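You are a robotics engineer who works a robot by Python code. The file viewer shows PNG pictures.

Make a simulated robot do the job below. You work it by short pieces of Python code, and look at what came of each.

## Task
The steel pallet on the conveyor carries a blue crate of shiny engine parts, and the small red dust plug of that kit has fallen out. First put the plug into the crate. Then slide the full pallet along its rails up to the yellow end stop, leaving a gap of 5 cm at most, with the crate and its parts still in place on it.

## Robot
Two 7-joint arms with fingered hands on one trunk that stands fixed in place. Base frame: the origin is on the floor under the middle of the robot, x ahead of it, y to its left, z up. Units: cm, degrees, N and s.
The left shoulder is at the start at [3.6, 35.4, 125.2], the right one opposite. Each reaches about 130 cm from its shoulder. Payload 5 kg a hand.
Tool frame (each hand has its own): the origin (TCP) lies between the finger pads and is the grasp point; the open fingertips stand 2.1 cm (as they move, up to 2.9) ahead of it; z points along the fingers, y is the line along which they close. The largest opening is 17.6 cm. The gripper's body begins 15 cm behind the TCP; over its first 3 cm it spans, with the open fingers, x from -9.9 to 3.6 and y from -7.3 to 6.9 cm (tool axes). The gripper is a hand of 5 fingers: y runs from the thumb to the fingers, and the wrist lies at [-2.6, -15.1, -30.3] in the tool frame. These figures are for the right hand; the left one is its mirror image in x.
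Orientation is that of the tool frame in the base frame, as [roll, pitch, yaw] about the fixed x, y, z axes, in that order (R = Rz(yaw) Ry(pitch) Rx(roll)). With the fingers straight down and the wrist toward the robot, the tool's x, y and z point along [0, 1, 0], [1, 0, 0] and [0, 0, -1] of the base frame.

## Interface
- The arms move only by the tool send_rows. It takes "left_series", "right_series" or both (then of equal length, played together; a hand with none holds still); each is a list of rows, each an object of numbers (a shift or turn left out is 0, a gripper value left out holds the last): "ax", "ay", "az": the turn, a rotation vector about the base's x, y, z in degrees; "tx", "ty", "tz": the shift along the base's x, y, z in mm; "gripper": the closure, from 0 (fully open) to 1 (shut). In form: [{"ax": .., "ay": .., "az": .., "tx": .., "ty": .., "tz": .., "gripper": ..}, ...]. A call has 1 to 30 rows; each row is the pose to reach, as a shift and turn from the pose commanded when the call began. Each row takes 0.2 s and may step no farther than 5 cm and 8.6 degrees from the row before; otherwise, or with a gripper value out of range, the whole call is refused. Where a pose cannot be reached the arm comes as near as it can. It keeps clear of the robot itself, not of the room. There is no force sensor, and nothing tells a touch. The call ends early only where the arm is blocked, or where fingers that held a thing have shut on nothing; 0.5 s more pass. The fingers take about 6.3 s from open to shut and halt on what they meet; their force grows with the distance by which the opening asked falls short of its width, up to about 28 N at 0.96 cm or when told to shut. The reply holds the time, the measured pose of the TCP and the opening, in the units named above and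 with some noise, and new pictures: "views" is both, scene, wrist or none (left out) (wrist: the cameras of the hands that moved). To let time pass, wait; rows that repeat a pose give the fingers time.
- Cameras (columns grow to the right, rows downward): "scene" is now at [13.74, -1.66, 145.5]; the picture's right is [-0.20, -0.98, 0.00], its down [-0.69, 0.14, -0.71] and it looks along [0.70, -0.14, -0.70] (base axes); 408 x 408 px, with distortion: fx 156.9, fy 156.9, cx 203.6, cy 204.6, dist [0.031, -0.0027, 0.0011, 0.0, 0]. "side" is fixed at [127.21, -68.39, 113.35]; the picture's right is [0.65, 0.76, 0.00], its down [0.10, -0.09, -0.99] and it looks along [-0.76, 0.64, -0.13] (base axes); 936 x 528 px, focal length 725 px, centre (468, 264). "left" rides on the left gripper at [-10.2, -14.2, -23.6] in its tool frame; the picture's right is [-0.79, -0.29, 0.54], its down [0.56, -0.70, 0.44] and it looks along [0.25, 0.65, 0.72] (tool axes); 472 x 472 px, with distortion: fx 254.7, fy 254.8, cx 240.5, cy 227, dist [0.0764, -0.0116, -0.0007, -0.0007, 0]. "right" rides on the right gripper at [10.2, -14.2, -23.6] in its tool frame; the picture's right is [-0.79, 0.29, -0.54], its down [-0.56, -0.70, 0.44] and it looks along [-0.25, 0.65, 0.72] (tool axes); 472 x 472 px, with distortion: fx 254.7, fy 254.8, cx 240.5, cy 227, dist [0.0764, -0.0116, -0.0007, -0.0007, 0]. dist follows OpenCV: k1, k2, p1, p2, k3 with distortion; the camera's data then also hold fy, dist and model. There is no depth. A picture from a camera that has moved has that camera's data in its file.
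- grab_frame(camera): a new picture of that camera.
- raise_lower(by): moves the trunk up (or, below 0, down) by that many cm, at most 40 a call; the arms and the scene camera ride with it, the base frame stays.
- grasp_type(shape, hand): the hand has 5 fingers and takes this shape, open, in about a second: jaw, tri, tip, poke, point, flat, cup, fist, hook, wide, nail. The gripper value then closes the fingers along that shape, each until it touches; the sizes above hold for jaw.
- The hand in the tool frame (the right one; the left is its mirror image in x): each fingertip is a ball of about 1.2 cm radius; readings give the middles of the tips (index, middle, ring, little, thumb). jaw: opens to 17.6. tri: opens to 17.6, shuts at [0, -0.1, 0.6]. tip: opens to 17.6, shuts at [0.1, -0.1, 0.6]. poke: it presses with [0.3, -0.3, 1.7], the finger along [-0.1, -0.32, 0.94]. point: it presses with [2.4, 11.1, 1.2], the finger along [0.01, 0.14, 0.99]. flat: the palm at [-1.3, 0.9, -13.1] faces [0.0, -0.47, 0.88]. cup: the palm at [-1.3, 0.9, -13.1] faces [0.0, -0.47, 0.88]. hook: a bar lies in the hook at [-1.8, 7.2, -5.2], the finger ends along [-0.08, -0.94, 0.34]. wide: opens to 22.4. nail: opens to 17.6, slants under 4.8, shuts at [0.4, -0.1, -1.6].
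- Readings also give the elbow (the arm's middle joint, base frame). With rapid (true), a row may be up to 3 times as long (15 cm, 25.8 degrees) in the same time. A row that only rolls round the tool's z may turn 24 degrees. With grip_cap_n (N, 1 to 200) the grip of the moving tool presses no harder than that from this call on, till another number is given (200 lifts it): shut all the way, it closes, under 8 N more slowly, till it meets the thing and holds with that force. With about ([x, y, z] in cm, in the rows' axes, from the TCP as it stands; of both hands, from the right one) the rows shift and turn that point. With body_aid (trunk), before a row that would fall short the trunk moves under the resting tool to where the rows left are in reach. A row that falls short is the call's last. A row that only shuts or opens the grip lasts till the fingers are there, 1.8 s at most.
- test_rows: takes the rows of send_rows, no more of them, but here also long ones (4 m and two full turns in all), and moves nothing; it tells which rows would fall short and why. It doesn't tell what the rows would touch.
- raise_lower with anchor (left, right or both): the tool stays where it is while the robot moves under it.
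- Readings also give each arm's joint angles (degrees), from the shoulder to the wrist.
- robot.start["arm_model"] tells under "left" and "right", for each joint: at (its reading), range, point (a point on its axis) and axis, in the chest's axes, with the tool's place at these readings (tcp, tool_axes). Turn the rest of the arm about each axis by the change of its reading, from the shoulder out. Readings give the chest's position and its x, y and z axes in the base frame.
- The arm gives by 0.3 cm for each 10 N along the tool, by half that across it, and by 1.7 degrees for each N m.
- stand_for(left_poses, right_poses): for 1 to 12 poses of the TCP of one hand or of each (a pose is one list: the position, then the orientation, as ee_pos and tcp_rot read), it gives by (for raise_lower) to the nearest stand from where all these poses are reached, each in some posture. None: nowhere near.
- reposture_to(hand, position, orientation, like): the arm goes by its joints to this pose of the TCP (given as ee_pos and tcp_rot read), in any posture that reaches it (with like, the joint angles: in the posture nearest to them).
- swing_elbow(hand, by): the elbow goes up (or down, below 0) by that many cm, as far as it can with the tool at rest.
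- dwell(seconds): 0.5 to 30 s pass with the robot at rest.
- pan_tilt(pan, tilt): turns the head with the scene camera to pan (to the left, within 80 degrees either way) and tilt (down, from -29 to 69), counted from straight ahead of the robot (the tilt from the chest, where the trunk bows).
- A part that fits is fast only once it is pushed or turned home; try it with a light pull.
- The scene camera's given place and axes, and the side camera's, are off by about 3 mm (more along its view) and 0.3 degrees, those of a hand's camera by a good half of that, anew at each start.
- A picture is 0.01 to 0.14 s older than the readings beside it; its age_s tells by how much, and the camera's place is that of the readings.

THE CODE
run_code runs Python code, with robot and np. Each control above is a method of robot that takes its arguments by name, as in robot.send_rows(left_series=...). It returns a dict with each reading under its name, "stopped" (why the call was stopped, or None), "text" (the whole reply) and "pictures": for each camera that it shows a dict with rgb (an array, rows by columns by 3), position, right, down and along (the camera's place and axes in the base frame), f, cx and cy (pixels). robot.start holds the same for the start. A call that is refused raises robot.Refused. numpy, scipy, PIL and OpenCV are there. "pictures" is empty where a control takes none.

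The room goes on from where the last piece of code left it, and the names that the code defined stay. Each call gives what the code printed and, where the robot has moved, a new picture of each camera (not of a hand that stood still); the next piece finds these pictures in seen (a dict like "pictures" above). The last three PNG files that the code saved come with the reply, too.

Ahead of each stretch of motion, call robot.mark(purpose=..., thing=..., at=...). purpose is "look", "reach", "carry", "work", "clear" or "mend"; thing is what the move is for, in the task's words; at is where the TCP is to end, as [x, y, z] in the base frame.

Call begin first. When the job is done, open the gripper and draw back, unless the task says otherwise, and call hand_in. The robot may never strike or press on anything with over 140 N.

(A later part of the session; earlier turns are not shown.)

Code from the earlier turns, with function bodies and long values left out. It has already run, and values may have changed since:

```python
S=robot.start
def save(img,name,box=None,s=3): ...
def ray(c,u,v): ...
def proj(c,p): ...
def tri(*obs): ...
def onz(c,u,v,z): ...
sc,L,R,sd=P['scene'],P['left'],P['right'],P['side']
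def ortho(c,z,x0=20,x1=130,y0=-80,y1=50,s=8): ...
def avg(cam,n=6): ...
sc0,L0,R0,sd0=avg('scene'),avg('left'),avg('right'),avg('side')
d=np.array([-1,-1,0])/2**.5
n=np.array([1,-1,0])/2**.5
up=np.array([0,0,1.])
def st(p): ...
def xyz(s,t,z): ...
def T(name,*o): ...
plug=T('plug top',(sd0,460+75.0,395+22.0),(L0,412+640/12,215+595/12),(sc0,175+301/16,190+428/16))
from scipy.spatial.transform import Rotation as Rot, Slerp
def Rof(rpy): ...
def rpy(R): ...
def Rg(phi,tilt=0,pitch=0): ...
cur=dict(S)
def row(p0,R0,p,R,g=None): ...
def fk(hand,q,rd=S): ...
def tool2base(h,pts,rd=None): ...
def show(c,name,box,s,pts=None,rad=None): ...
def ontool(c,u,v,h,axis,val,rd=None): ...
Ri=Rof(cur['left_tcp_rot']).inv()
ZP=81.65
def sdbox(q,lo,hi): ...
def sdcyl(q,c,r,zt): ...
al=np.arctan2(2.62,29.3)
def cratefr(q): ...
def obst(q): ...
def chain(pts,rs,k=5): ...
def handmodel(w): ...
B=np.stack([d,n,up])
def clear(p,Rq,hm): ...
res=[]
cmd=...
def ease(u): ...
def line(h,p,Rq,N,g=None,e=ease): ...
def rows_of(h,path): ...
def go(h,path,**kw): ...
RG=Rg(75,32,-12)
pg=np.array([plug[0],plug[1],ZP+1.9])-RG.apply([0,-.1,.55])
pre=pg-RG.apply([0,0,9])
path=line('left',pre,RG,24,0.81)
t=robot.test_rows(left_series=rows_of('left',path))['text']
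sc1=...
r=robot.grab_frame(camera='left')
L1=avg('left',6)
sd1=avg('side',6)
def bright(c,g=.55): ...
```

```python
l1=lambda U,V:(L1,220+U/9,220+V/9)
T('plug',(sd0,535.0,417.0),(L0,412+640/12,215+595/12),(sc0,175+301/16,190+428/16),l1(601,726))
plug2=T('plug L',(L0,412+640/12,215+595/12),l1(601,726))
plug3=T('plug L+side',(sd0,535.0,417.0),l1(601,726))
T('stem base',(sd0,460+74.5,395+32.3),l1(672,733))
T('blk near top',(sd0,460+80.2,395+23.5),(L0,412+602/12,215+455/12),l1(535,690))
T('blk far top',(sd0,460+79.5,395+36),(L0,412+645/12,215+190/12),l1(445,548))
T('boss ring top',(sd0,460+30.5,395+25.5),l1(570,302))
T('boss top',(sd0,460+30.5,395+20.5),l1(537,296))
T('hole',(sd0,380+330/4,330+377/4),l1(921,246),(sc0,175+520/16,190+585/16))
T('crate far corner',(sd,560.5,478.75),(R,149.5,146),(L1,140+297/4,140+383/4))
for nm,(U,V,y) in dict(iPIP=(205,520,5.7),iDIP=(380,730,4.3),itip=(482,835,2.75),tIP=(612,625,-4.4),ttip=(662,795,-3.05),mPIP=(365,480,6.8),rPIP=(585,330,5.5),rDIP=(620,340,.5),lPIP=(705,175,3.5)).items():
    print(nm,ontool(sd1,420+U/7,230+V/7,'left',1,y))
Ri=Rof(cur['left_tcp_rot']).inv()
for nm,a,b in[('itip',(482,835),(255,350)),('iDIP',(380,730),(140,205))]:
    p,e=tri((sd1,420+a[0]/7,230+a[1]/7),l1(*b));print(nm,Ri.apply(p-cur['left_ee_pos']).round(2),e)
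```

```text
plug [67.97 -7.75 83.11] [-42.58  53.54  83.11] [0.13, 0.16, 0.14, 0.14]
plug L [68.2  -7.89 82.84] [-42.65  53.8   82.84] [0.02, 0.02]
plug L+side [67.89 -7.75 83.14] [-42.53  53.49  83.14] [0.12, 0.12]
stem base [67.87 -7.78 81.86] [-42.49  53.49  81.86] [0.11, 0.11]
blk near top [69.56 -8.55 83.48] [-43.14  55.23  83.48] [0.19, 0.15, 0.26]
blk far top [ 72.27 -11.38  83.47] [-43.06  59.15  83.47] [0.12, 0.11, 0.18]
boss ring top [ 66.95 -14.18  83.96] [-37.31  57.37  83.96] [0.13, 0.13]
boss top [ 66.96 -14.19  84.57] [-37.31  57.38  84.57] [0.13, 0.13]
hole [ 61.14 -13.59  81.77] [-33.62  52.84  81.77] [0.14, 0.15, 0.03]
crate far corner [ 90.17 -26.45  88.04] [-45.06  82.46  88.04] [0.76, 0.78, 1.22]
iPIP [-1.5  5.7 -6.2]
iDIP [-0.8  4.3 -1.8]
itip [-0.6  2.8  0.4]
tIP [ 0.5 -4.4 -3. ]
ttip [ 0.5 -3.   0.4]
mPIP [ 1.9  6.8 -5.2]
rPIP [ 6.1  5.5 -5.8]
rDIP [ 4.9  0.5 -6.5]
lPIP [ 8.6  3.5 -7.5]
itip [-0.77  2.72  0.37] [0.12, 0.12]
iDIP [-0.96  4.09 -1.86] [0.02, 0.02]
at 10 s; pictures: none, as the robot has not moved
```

```python
ZP=81.5;plug=xyz(-42.55,53.62,82.98)
def cratefr(q):
    e=q-np.array([-44.3,53.35,90.8]);return np.stack([e[:,0],e[:,1]*np.cos(al)-e[:,2]*np.sin(al),e[:,1]*np.sin(al)+e[:,2]*np.cos(al)],1)
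def obst(q):
    c=cratefr(q);W,Lg,H,w=19.7,29.5,6.7,1.4
    walls=np.min([sdbox(c,[-w,0,-H],[0,Lg,0]),sdbox(c,[-W,0,-H],[-W+w,Lg,0]),sdbox(c,[-W,0,-H],[0,w,0]),sdbox(c,[-W,Lg-w,-H],[0,Lg,0])],0)
    return dict(crate=walls,block=sdbox(q,[-66,55.35,70],[-43.1,59.25,83.45]),boss=np.minimum(sdcyl(q,(-37.3,57.45),2.15,83.85),sdcyl(q,(-37.3,57.45),1.2,84.45)),pin=sdcyl(q,(-33.3,67.8),.6,87))
HM=dict(index=chain([(-.85,2.8,.6),(-1.05,4.2,-1.8),(-1.7,5.7,-6.1),(-1.5,5.1,-13.8)],[1.17,1.4,1.5,1.6]),
      thumb=chain([(0,-3.1,.45),(.1,-4.4,-3),(-.5,-5,-8.5),(-2,-4.6,-17)],[1.25,1.8,2,2.3]),
      mid=chain([(2.3,-.6,-8.2),(2.2,.9,-5.4),(1.7,6.8,-5.1),(1.9,6.2,-13.8)],[1.2,1.5,1.7,1.6]),
      ring=chain([(4.3,-1.2,-9.6),(4.7,.5,-6.4),(5.9,5.5,-5.7),(4.9,5,-14)],[1.2,1.6,1.7,1.6]),
      lit=chain([(6.3,-1.4,-10.8),(7.2,0,-8.2),(8.4,3.5,-7.4),(8,3.5,-14.5)],[1.2,1.4,1.6,1.6]))
def gpose(phi,tilt,pitch,off=0):
    Rq=Rg(phi,tilt,pitch);a,b=Rq.apply([[-.85,2.3,.6],[0,-2.55,.47]]);ax=(a-b);ax[2]=0;ax/=np.linalg.norm(ax)
    p=plug-(a+b)/2-ax*off;p[2]=ZP+1.38-min(a[2],b[2]);return p,Rq,a[2]-b[2]
res=[]
for phi in range(20,96,3):
  for tilt in range(20,51,3):
    for pitch in(-16,-13,-10,-7):
        p,Rq,dz=gpose(phi,tilt,pitch,.1)
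        if dz<.55:res.append((clear(p,Rq,HM)[:4],phi,tilt,pitch,round(dz,2)))
res.sort(key=lambda x:-x[0][0][0])
for x in res[:14]:print(x)
```

```text
([(0.14, 'ring-crate'), (0.19, 'index-boss'), (0.32, 'index-block'), (1.32, 'thumb-crate')], 86, 35, -16, np.float64(0.51))
([(0.14, 'ring-crate'), (0.17, 'index-block'), (0.28, 'index-boss'), (1.39, 'index-crate')], 89, 35, -16, np.float64(0.51))
([(0.12, 'index-boss'), (0.13, 'ring-crate'), (0.45, 'index-block'), (1.23, 'thumb-crate')], 83, 35, -16, np.float64(0.51))
([(0.11, 'index-boss'), (0.19, 'index-block'), (0.49, 'ring-crate'), (1.4, 'thumb-crate')], 89, 38, -16, np.float64(0.43))
([(0.1, 'index-boss'), (0.14, 'thumb-crate'), (0.19, 'ring-crate'), (1.45, 'mid-crate')], 44, 41, -16, np.float64(0.36))
([(0.09, 'index-block'), (0.1, 'ring-crate'), (0.16, 'index-boss'), (1.35, 'index-crate')], 89, 35, -13, np.float64(0.3))
([(0.08, 'thumb-crate'), (0.22, 'index-boss'), (1.3, 'ring-crate'), (1.78, 'thumb-block')], 41, 50, -16, np.float64(0.13))
([(0.08, 'index-boss'), (0.13, 'thumb-crate'), (1.38, 'ring-crate'), (1.89, 'thumb-block')], 41, 50, -13, np.float64(-0.03))
([(0.08, 'index-boss'), (0.16, 'thumb-crate'), (0.57, 'ring-crate'), (1.75, 'mid-crate')], 44, 44, -16, np.float64(0.28))
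([(0.08, 'index-boss'), (0.2, 'thumb-crate'), (1.37, 'ring-crate'), (1.92, 'thumb-block')], 44, 50, -16, np.float64(0.13))
([(0.07, 'index-boss'), (0.12, 'thumb-crate'), (0.97, 'ring-crate'), (1.9, 'thumb-block')], 41, 47, -13, np.float64(0.04))
([(0.07, 'index-boss'), (0.18, 'thumb-crate'), (0.97, 'ring-crate'), (1.93, 'index-block')], 44, 47, -16, np.float64(0.2))
([(0.07, 'index-boss'), (0.13, 'ring-crate'), (0.59, 'index-block'), (1.15, 'thumb-crate')], 80, 35, -16, np.float64(0.51))
([(0.06, 'thumb-crate'), (0.22, 'index-boss'), (0.89, 'ring-crate'), (1.79, 'thumb-block')], 41, 47, -16, np.float64(0.2))
at 10 s; pictures: none, as the robot has not moved
```

```python
pg,RG,dz=gpose(85,36,-16,.1);print(pg,dz,clear(pg,RG,HM)[:4])
p1=pg+up*2.0+d*.2
path=line('left',p1,RG,8)
for p,Rq,g in path: print(clear(p,Rq,HM)[:2])
robot.mark(purpose='reach',thing='red dust plug',at=pg.round(1).tolist())
go('left',path)
def look():
    global sd1,L1
    sd1,L1=avg('side',4),avg('left',4)
    tips=tool2base('left',cur['left_fingertips']);pts=np.vstack([tips[[0,4]],plug]);print([st(x) for x in pts])
    show(bright(sd1,.7),'a.png',(450,310,600,460),6,pts,1.2);show(bright(L1),'b.png',(205,220,315,335),8,pts,1.2)
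look()
```

```text
[67.96149584 -7.70129193 83.81414624] 0.4808117492357001 [(0.11, 'index-boss'), (0.25, 'ring-crate'), (0.37, 'index-block'), (1.29, 'thumb-crate')]
[(5.82, 'thumb-crate'), (5.9, 'index-boss')]
[(5.17, 'index-boss'), (5.24, 'thumb-crate')]
[(4.2, 'index-boss'), (4.43, 'thumb-crate')]
[(3.19, 'index-boss'), (3.49, 'thumb-crate')]
[(2.4, 'index-boss'), (2.57, 'thumb-crate')]
[(1.77, 'thumb-crate'), (1.79, 'index-boss')]
[(1.22, 'thumb-crate'), (1.51, 'index-boss')]
[(1.01, 'thumb-crate'), (1.45, 'index-boss')]
time: 11.7
left_ee_pos: [67.75, -7.75, 85.84]
left_tcp_rot: [164.0, -36.2, 40.0]
left_width: 3.9
left_shape: tip
left_fingertips: [[-0.85, 2.82, 0.63], [2.26, -0.63, -8.22], [4.31, -1.19, -9.65], [6.33, -1.44, -10.86], [-0.01, -3.12, 0.45]]
left_joint angles: [72.9, 17.9, -92.9, 121.1, 7.6, -80.0, 38.9]
left_elbow: [49.04, 47.25, 107.72]
left joints allow a turn about the tool's z of: [190.0, -110.0]
chest position: [3.4, -0.01, 125.01]
chest axes: [[0.9969, 0.0001, -0.0792], [-0.0001, 1.0, 0.0002], [0.0792, -0.0002, 0.9969]] 
stopped None
aim [67.82 -7.84 85.81] [164. -36.  40.] err [-0.07  0.09  0.03] [ 0.13 -0.15 -0.  ]
[array([-41.39,  56.19,  85.48]), array([-43.43,  50.59,  84.79]), array([-42.55,  53.62,  82.98])]
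at 12 s; pictures: scene, left, side, a.png, b.png
```

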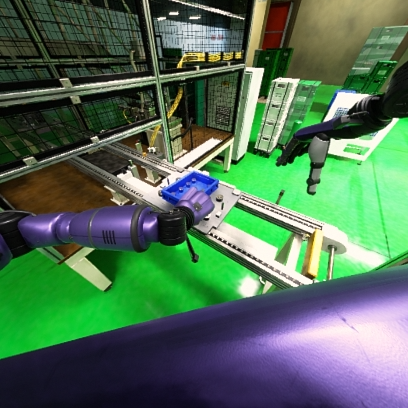

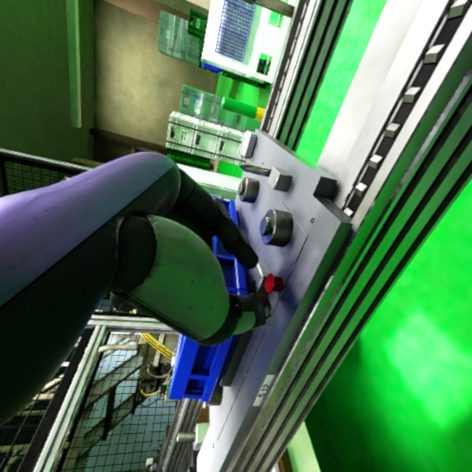

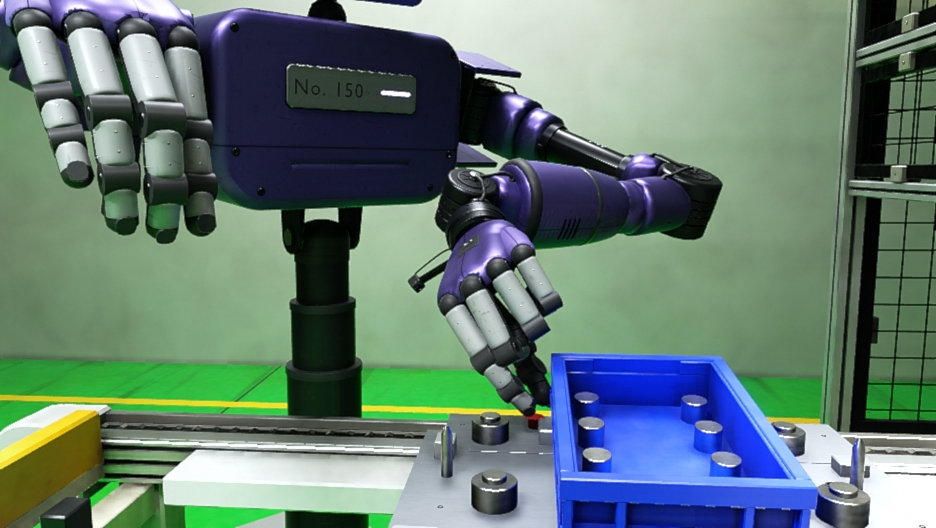

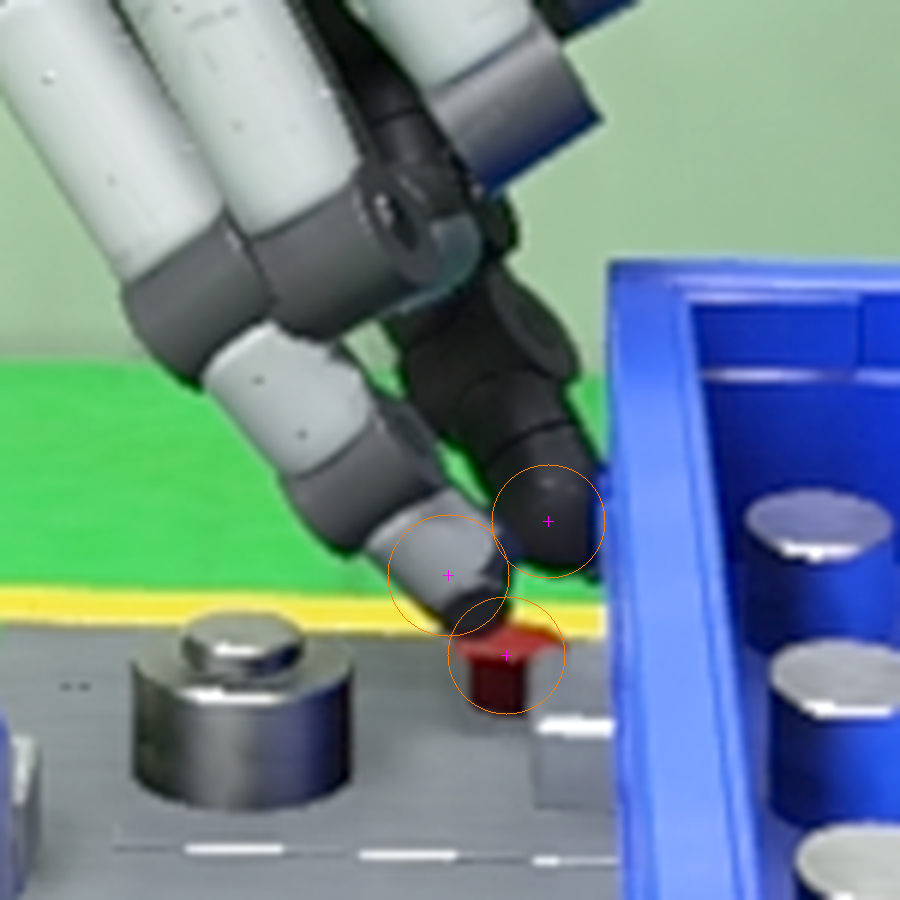

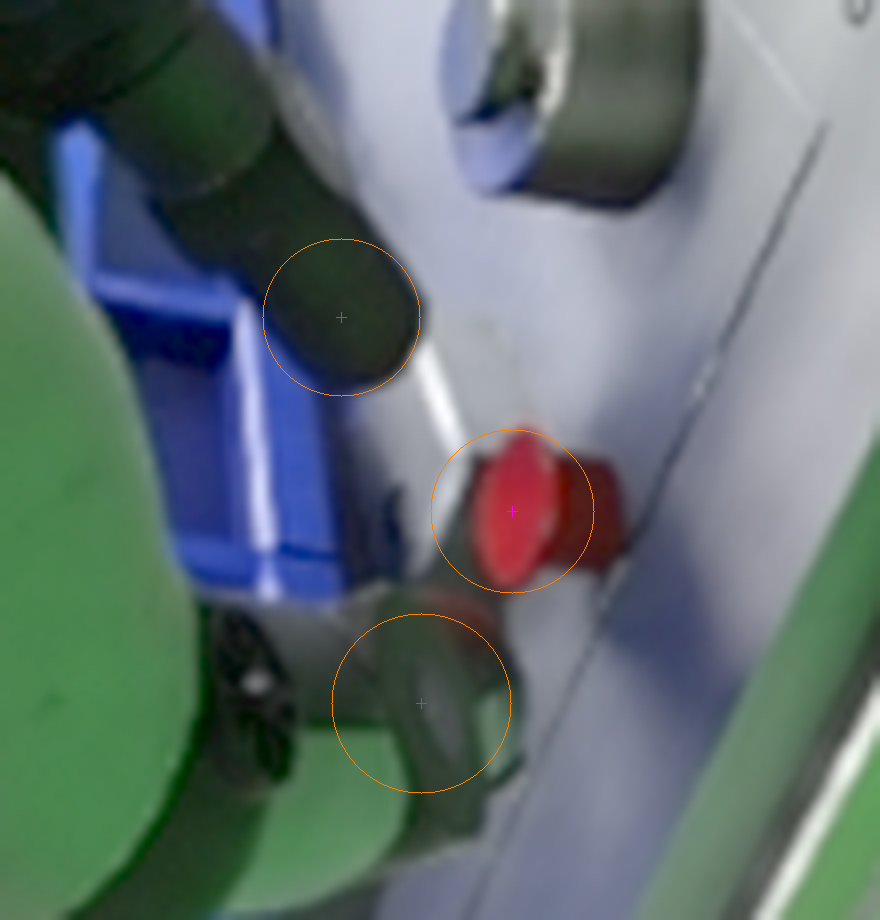

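```python
pg2=pg+n*.12+d*.03
path=line('left',pg2,RG,5)+[(pg2,RG,None),(pg2,RG,1.0)]
go('left',path,grip_cap_n=5)
look()
```

```text
time: 14.9
left_ee_pos: [67.45, -8.09, 83.93]
left_tcp_rot: [164.1, -35.8, 38.9]
left_width: 1.82
left_shape: tip
left_fingertips: [[-0.18, 2.86, 0.76], [1.47, -0.7, -8.94], [4.36, -1.2, -10.21], [6.31, -1.27, -11.44], [0.15, -1.4, 0.51]]
left_joint angles: [71.5, 18.2, -93.7, 120.1, 6.1, -78.0, 38.9]
left_elbow: [48.51, 47.65, 106.36]
left joints allow a turn about the tool's z of: [180.0, -110.0]
chest position: [3.37, -0.05, 125.01]
chest axes: [[0.9969, 0.0001, -0.0789], [0.0, 1.0, 0.0005], [0.0789, -0.0005, 0.9969]] 
stopped None
aim [68.03 -7.81 83.81] [164. -36.  40.] err [-0.58 -0.28  0.12] [-0.06  0.21 -1.04]
[array([-41.48,  56.34,  83.87]), array([-42.73,  52.28,  83.31]), array([-42.55,  53.62,  82.98])]
at 15 s; pictures: scene, left, side, a.png, b.png
```

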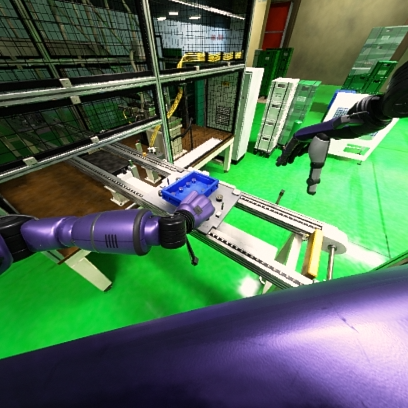

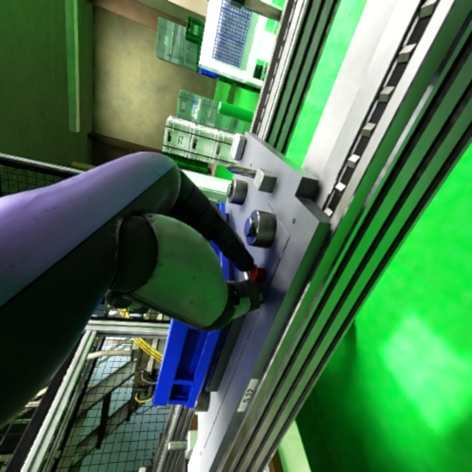

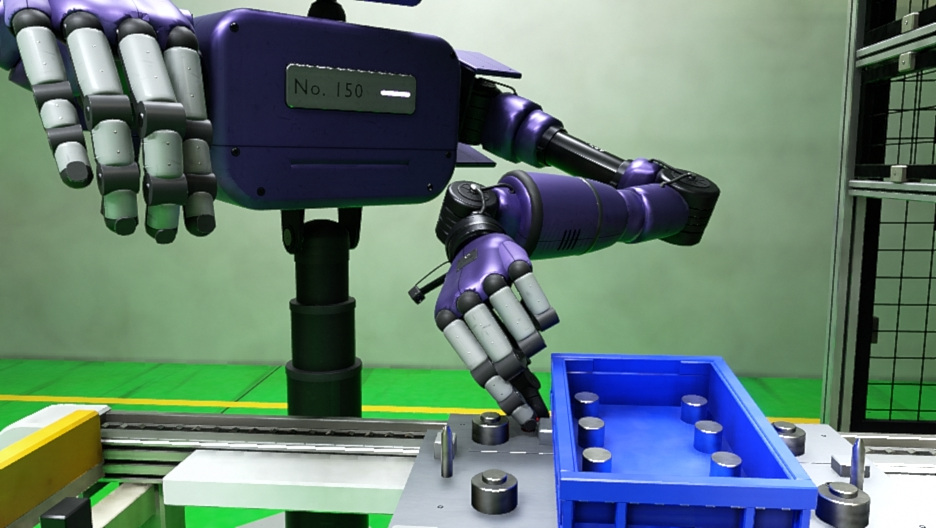

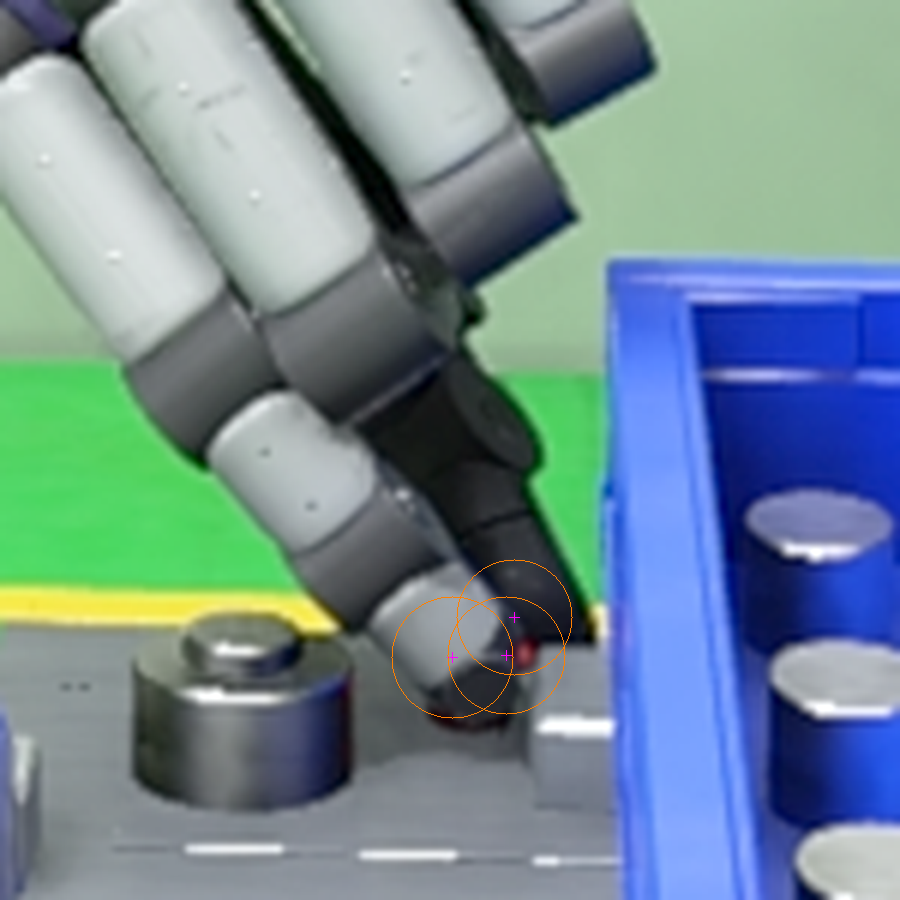

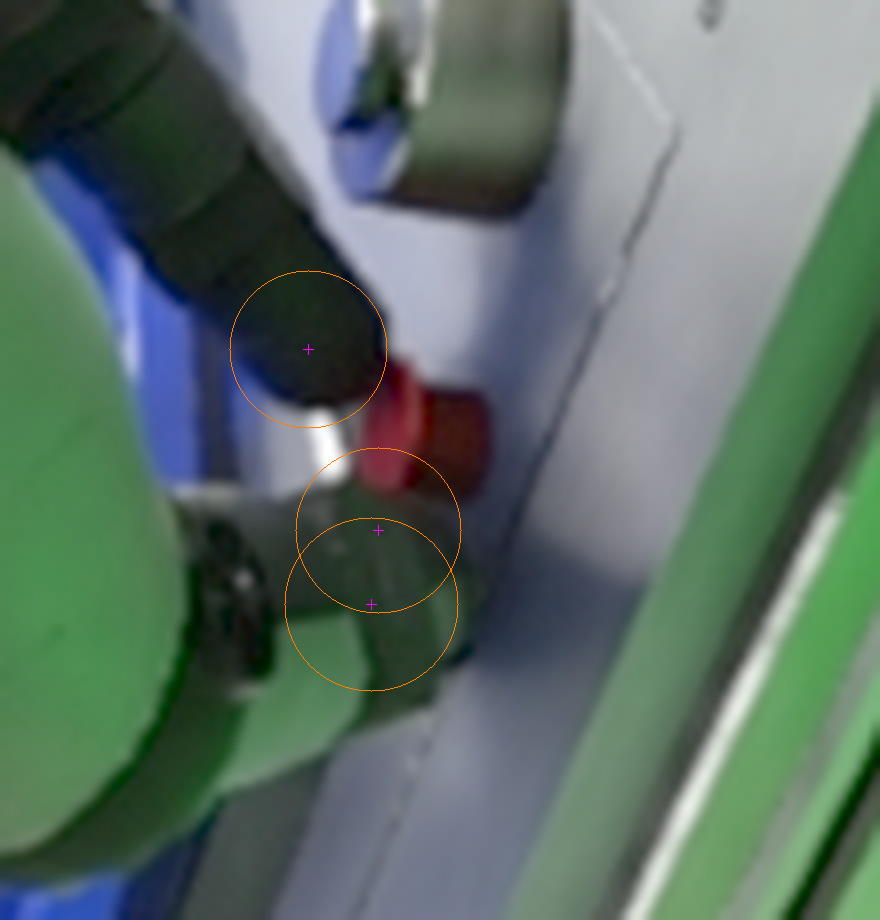

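```python
L1=avg('left',10);sd1=avg('side',10)
show(bright(L1,.45),'a.png',(225,245,285,310),16)
show(bright(sd1,.55),'b.png',(495,385,565,450),14)
for z in(82.98,83.2):print(st(onz(L1,205+393/8,220+425/8,z)))
print(st(onz(L1,205+468/8,220+443/8,81.55)))
print({k:v for k,v in robot.grab_frame(camera='left').items() if k!='pictures'})
```

```text
[-41.29  54.43  82.98]
[-40.93  53.93  83.2 ]
[-41.74  54.86  81.55]
{'stopped': None, 'text': 'taken', 'taken': ''}
at 15 s; pictures: a.png, b.png
```

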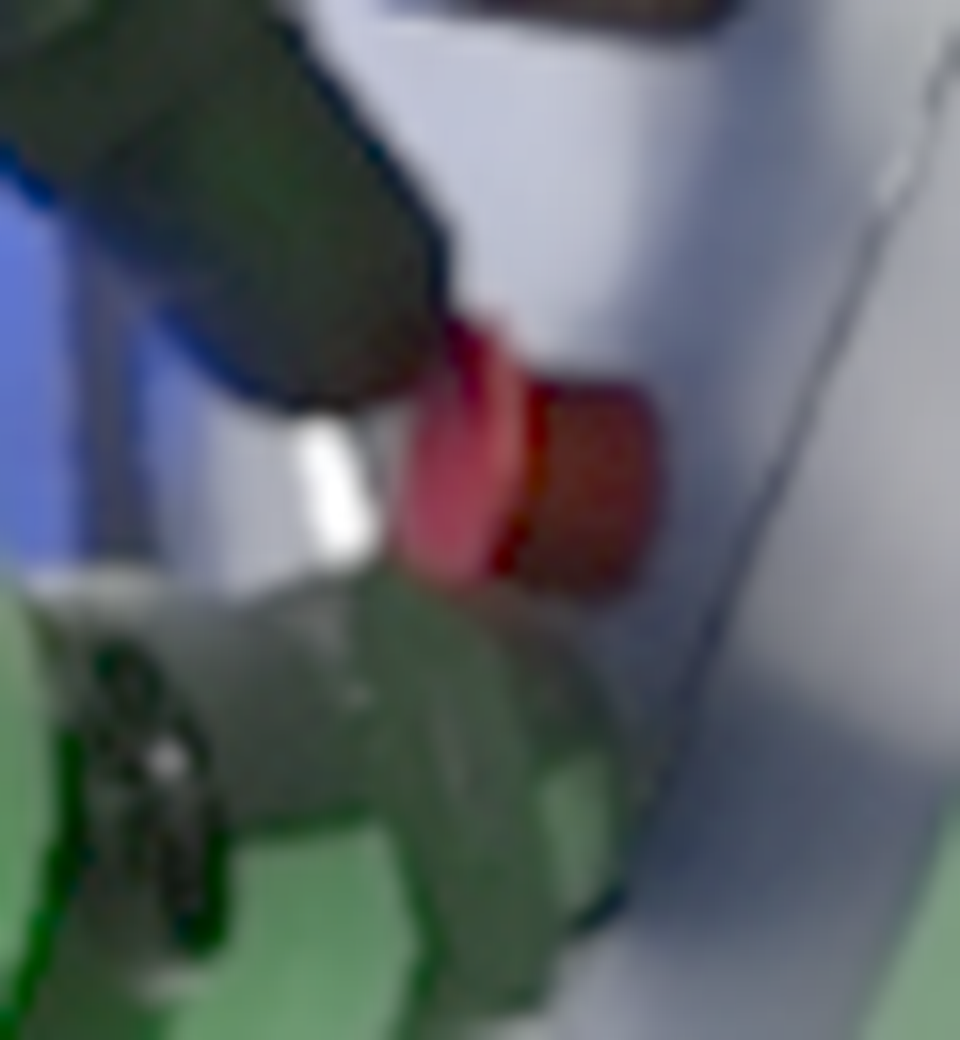

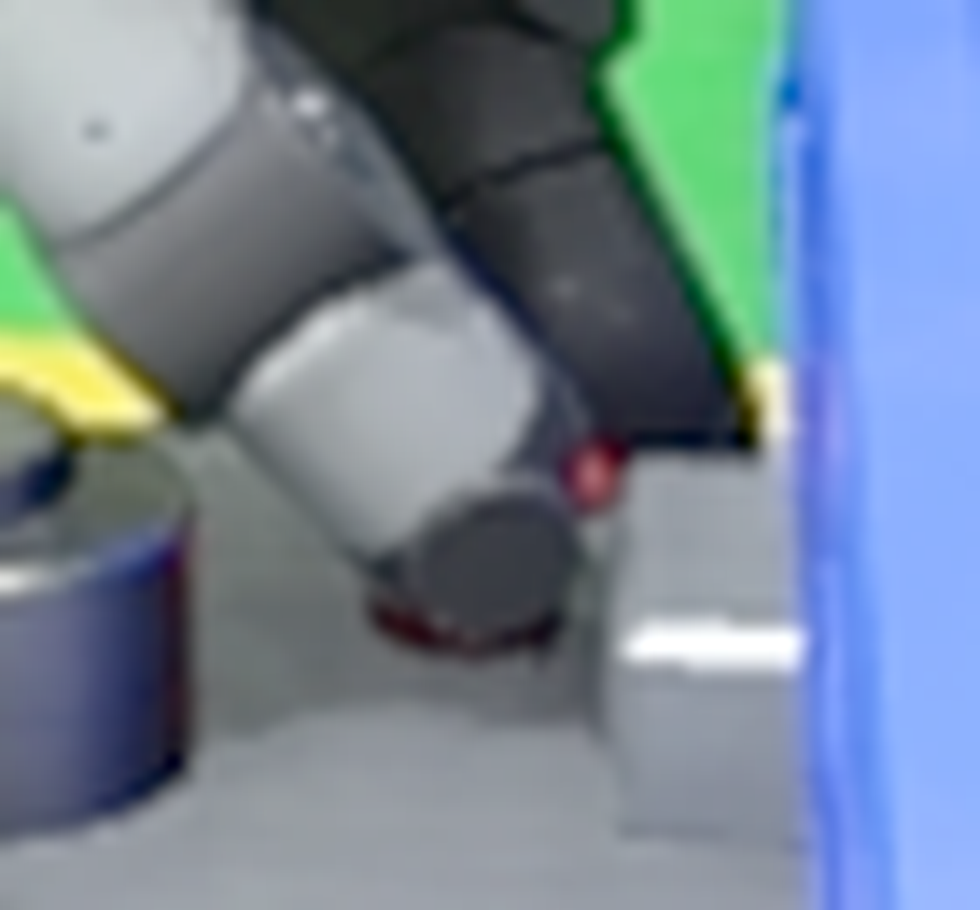

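```python
T('nail',(sd1,495+490/14,385+635/14),(L1,225+450/16,245+245/16))
T('stem base',(sd1,495+465/14,385+615/14),(L1,225+615/16,245+490/16))
p2=cmd['left'][0]-n*2.9+d*1.3
robot.mark(purpose='mend',thing='red dust plug',at=p2.round(1).tolist())
go('left',line('left',p2,RG,7))
look()
```

```text
nail [ 69.99 -10.97  82.66] [-41.73  57.25  82.66] [0.38, 0.38]
stem base [67.94 -9.03 81.88] [-41.66  54.43  81.88] [0.22, 0.22]
time: 16.8
left_ee_pos: [64.9, -6.58, 83.85]
left_tcp_rot: [163.9, -36.2, 40.0]
left_width: 1.49
left_shape: tip
left_fingertips: [[-0.15, 2.31, 0.61], [1.47, -0.55, -9.94], [4.43, -0.85, -11.2], [6.39, -0.99, -12.12], [0.02, -1.14, 0.46]]
left_joint angles: [70.5, 19.0, -94.6, 123.9, 4.0, -81.7, 40.1]
left_elbow: [48.05, 48.11, 105.8]
left joints allow a turn about the tool's z of: [190.0, -110.0]
chest position: [3.39, -0.01, 125.06]
chest axes: [[0.9969, 0.0, -0.0789], [0.0, 1.0, 0.0002], [0.0789, -0.0002, 0.9969]] 
stopped None
aim [65.06 -6.68 83.81] [164. -36.  40.] err [-0.16  0.1   0.04] [ 0.07 -0.21 -0.06]
[array([-40.88,  52.91,  83.81]), array([-41.78,  49.62,  83.25]), array([-42.55,  53.62,  82.98])]
at 17 s; pictures: scene, left, side, a.png, b.png
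```

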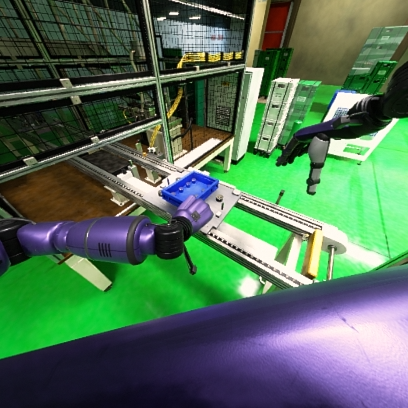

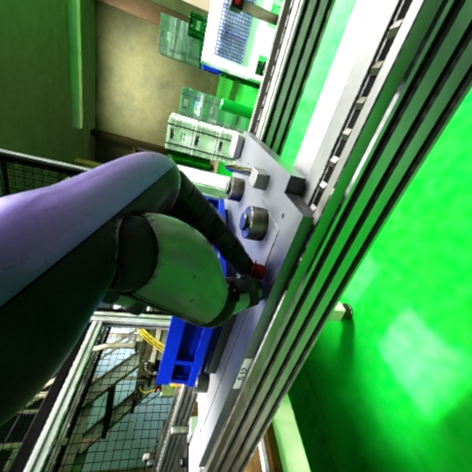

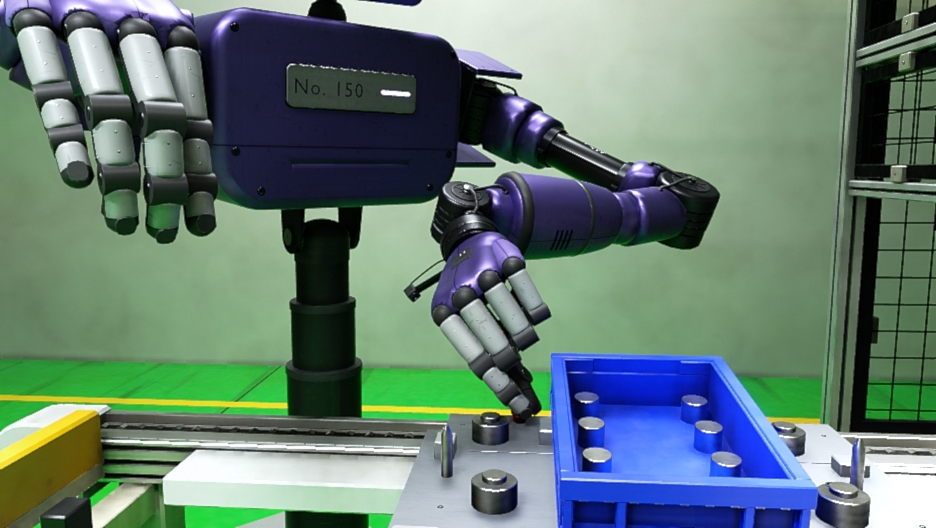

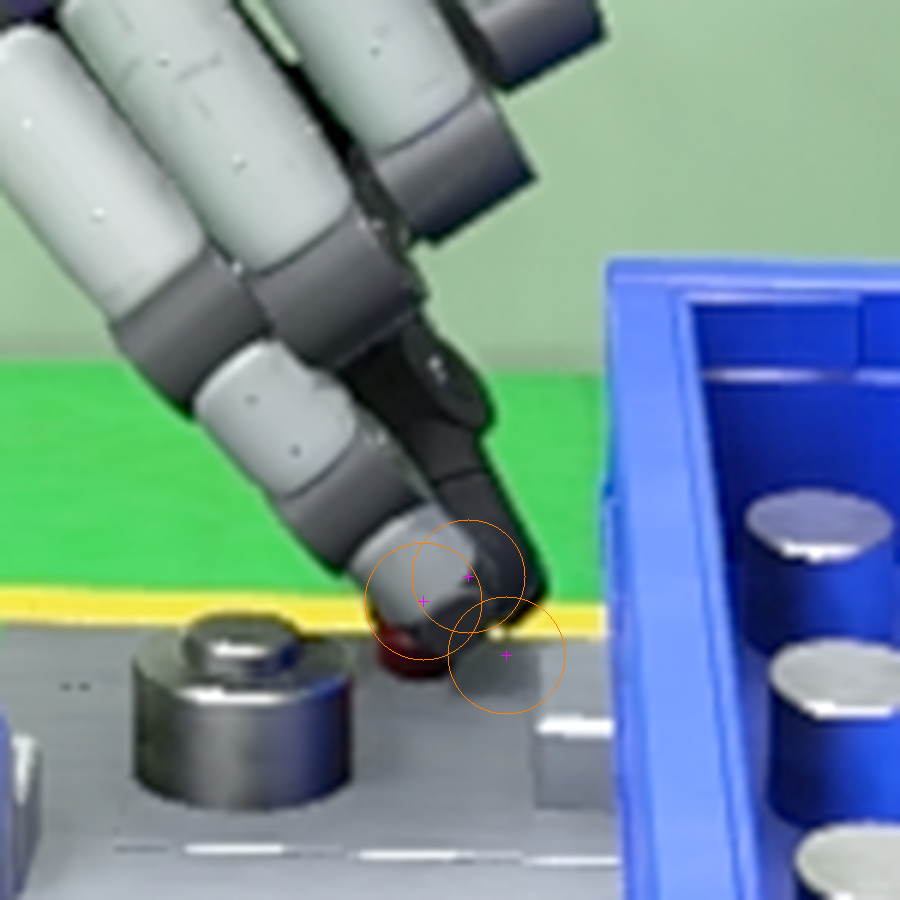

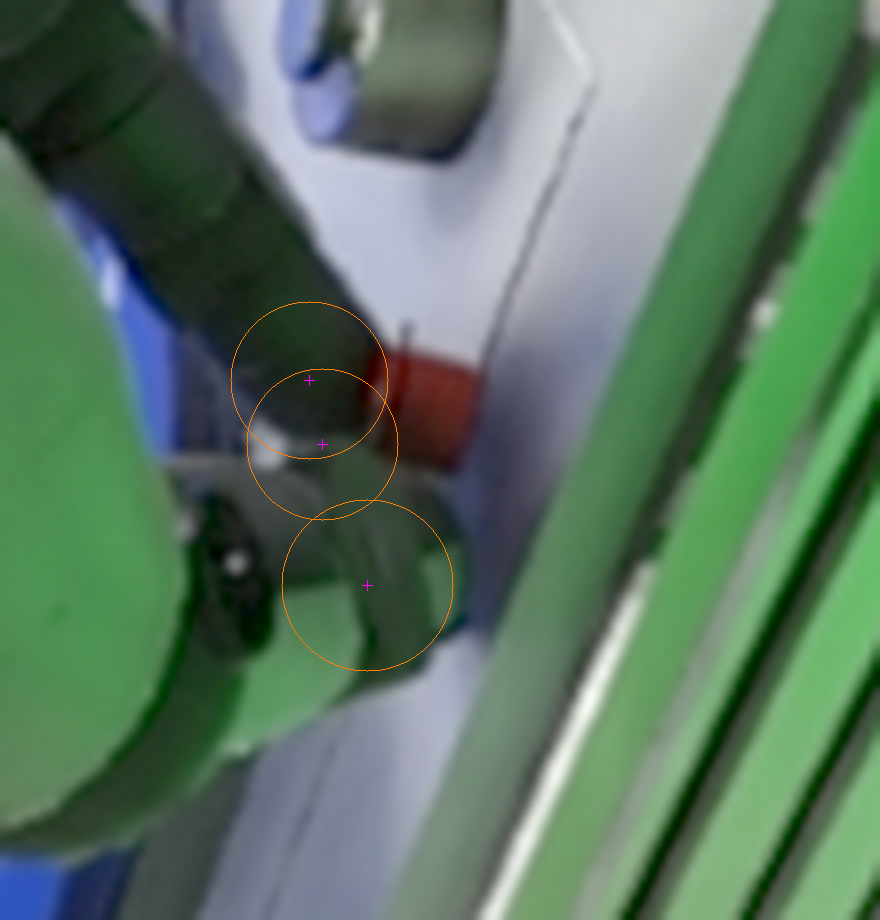

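```python
L1=avg('left',10);sd1=avg('side',10)
show(bright(L1,.45),'a.png',(225,245,285,310),16)
show(bright(sd1,.55),'b.png',(490,380,560,445),14)
```

```text
at 17 s; pictures: a.png, b.png
```

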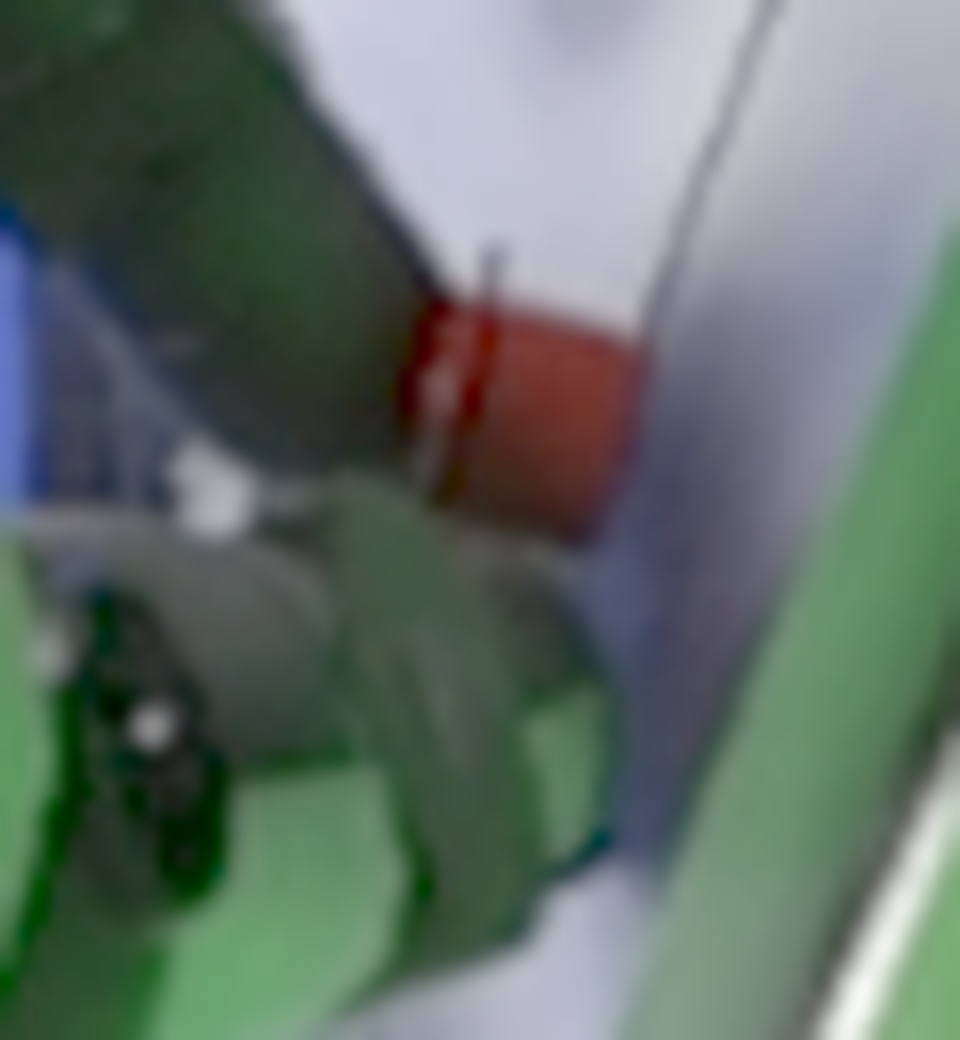

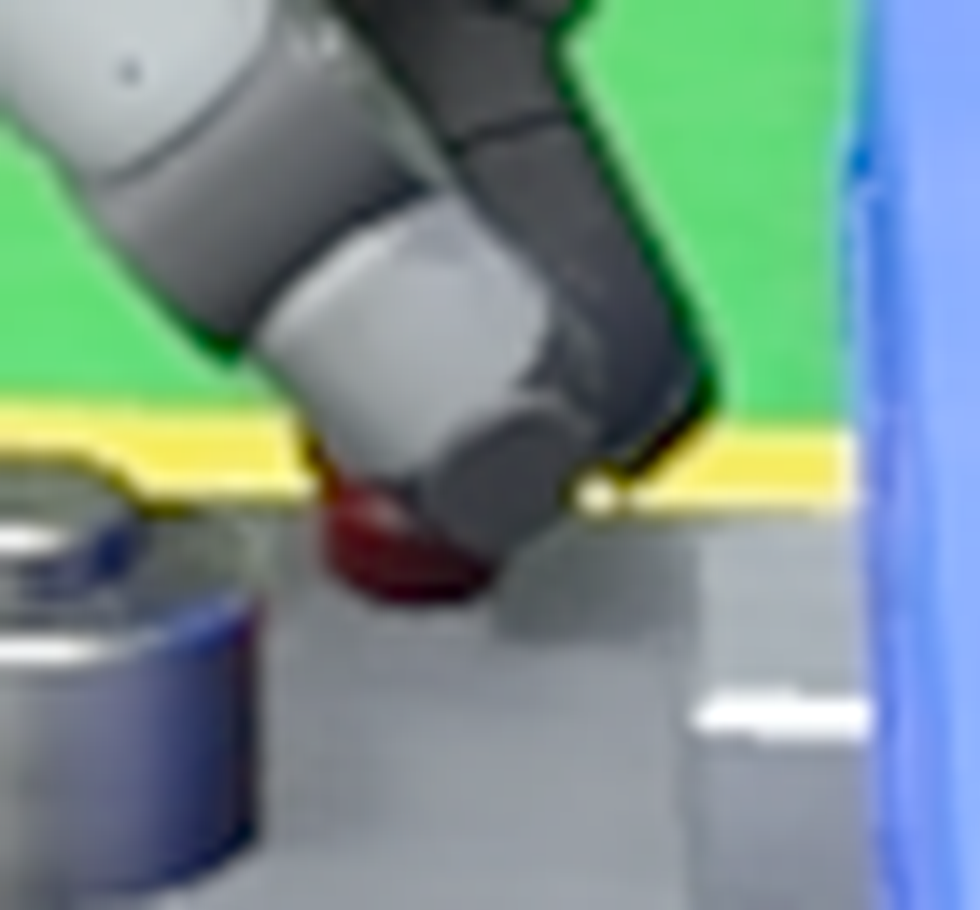

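```python
go('left',[(p2,RG,0.75)])
look()
```

```text
time: 18.1
left_ee_pos: [64.89, -6.6, 83.84]
left_tcp_rot: [164.1, -36.1, 39.9]
left_width: 4.67
left_shape: tip
left_fingertips: [[0.03, 3.49, 0.74], [1.49, -0.64, -8.21], [4.28, -1.32, -9.69], [6.35, -1.39, -10.72], [-0.05, -3.73, 0.48]]
left_joint angles: [70.6, 19.0, -94.6, 123.9, 4.1, -81.7, 40.0]
left_elbow: [48.05, 48.11, 105.8]
left joints allow a turn about the tool's z of: [190.0, -110.0]
chest position: [3.39, 0.0, 125.06]
chest axes: [[0.9969, 0.0, -0.0789], [0.0, 1.0, 0.0001], [0.0789, -0.0001, 0.9969]] 
stopped None
aim [65.06 -6.68 83.81] [164. -36.  40.] err [-0.17  0.08  0.03] [ 0.13 -0.02 -0.04]
[array([-40.78,  54.09,  84.06]), array([-42.35,  47.18,  82.61]), array([-42.55,  53.62,  82.98])]
at 18 s; pictures: scene, left, side, a.png, b.png
```

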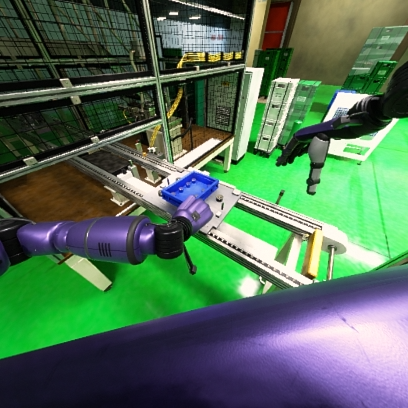

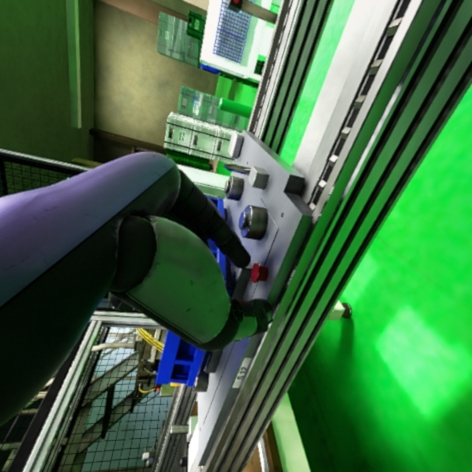

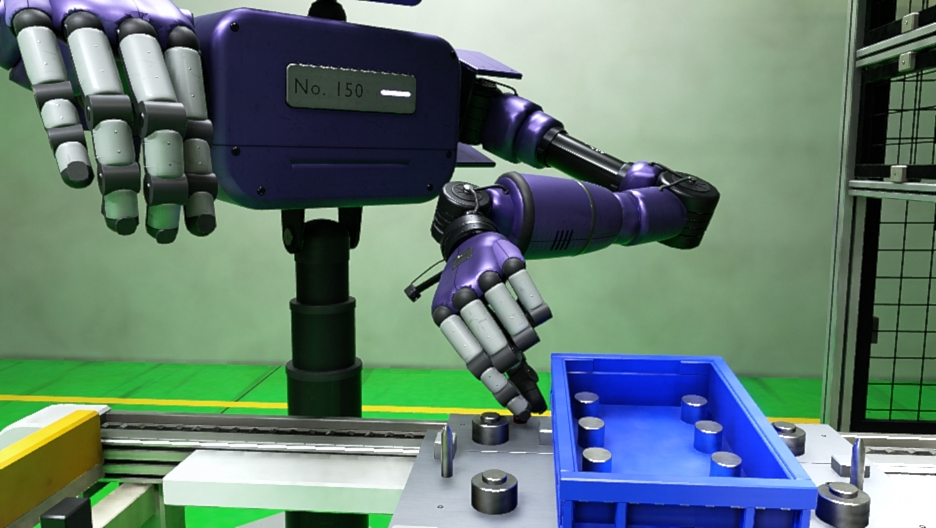

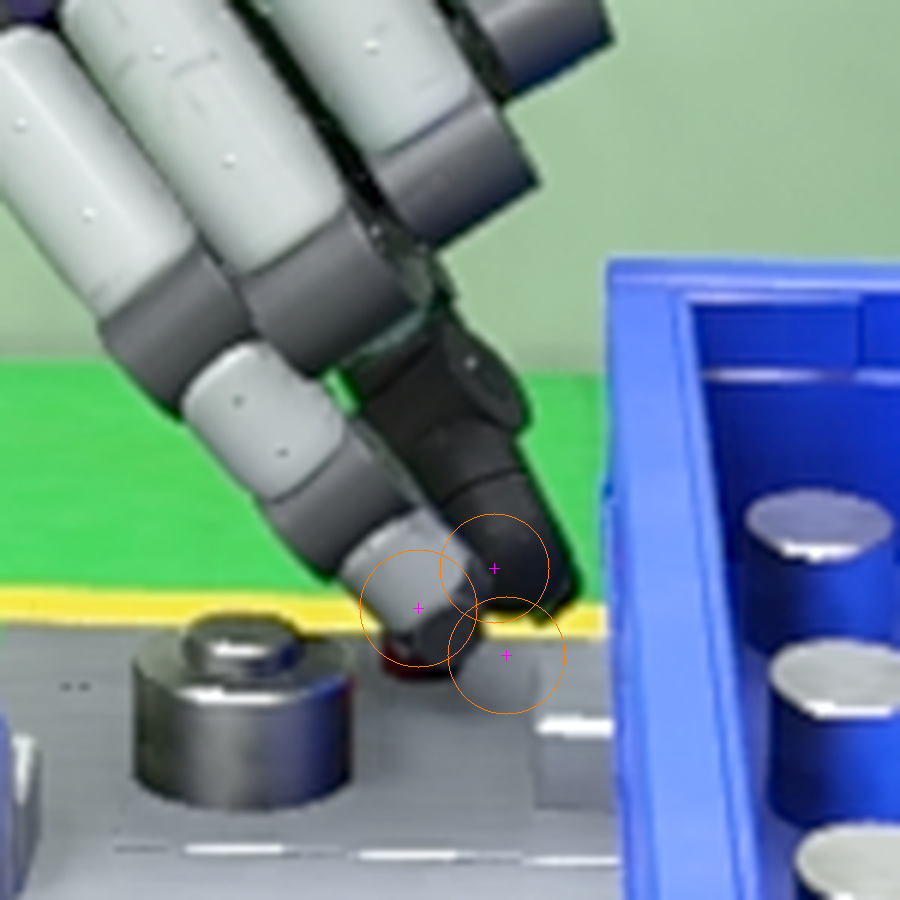

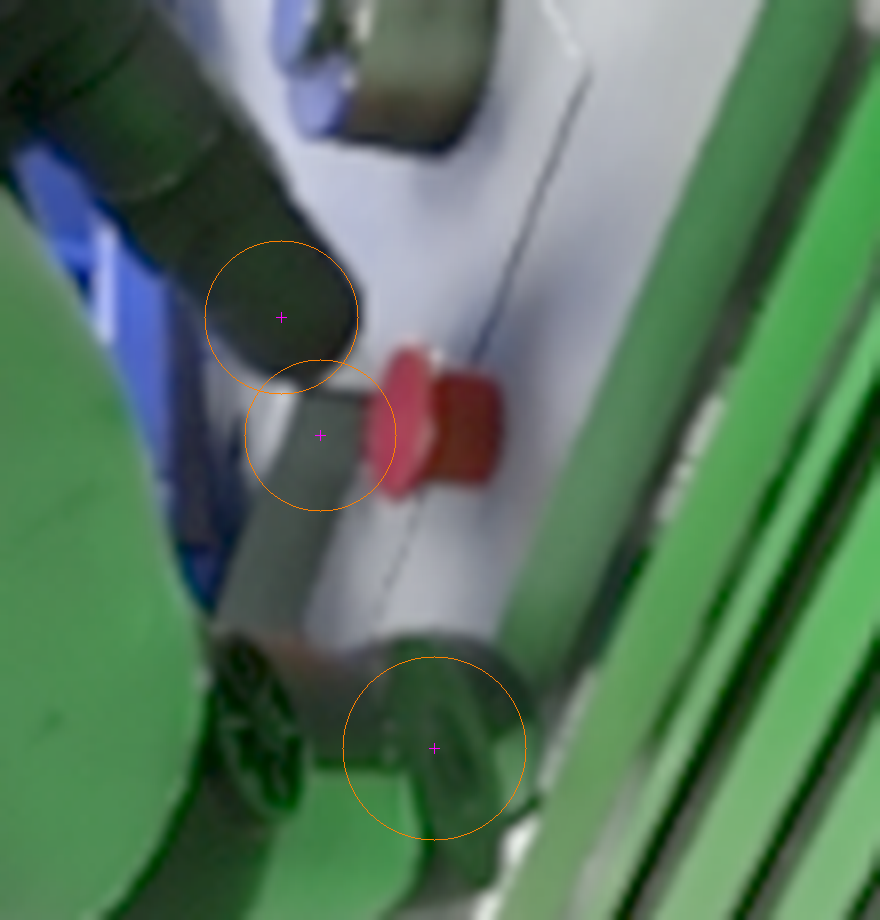

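```python
T('stem base',(sd1,450+423/6,310+667/6),(L1,205+475/8,220+428/8))
# same plane of the side ray, wrist ray of the cap's middle
def on_s(c,u,v,s):
    o,r=ray(c,u,v);return o+r*(s-o@d)/(r@d)
for s_ in(-40.6,-40.8,-41.0):print(st(on_s(L1,205+400/8,220+421/8,s_)),st(on_s(L1,205+475/8,220+428/8,s_)))
HM['index']=chain([(.03,3.5,.74),(-.35,4.6,-1.8),(-1.2,5.8,-6.1),(-1.5,5.1,-13.8)],[1.2,1.45,1.5,1.6])
HM['thumb']=chain([(0,-3.7,.48),(.1,-4.8,-3),(-.5,-5.2,-8.5),(-2,-4.6,-17)],[1.25,1.8,2,2.3])
plug=xyz(-40.8,51.85,82.98)
def gpose(phi,tilt,pitch,off=0):
    Rq=Rg(phi,tilt,pitch);a,b=Rq.apply([[0,2.3,.7],[0,-2.55,.48]]);ax=(a-b);ax[2]=0;ax/=np.linalg.norm(ax)
    p=plug-(a+b)/2-ax*off;p[2]=ZP+1.3-min(a[2],b[2]);return p,Rq,a[2]-b[2]
res=[]
for phi in range(70,106,5):
  for tilt in range(14,37,4):
        p,Rq,dz=gpose(phi,tilt,-2,.2);res.append((clear(p,Rq,HM)[:3],phi,tilt,round(dz,2)))
res.sort(key=lambda x:-x[0][0][0])
for x in res[:10]:print(x)
```

```text
stem base [65.17 -7.65 81.73] [-40.67  51.49  81.73] [0.25, 0.25]
[-40.6   51.63  82.69] [-40.6  51.7  81.5]
[-40.8   51.9   82.57] [-40.8   51.98  81.36]
[-41.    52.17  82.44] [-41.    52.25  81.22]
([(-0.35, 'ring-crate'), (-0.14, 'index-boss'), (0.19, 'index-block')], 105, 34, np.float64(-0.04))
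([(-0.38, 'index-boss'), (-0.02, 'ring-crate'), (0.47, 'index-block')], 100, 34, np.float64(-0.04))
([(-0.4, 'index-boss'), (-0.21, 'ring-crate'), (0.77, 'index-block')], 95, 30, np.float64(-0.04))
([(-0.51, 'index-boss'), (-0.41, 'ring-crate'), (1.06, 'index-block')], 90, 26, np.float64(-0.05))
([(-0.53, 'index-boss'), (0.35, 'ring-crate'), (0.77, 'index-block')], 95, 34, np.float64(-0.04))
([(-0.54, 'ring-crate'), (-0.21, 'index-boss'), (0.47, 'index-block')], 100, 30, np.float64(-0.04))
([(-0.6, 'ring-crate'), (-0.56, 'index-boss'), (1.26, 'lit-crate')], 85, 22, np.float64(-0.05))
([(-0.63, 'index-boss'), (0.17, 'ring-crate'), (1.06, 'index-block')], 90, 30, np.float64(-0.04))
([(-0.67, 'index-boss'), (-0.16, 'ring-crate'), (1.3, 'lit-crate')], 80, 22, np.float64(-0.05))
([(-0.67, 'index-boss'), (-0.01, 'ring-crate'), (1.36, 'index-block')], 85, 26, np.float64(-0.05))
at 18 s; pictures: none, as the robot has not moved
```

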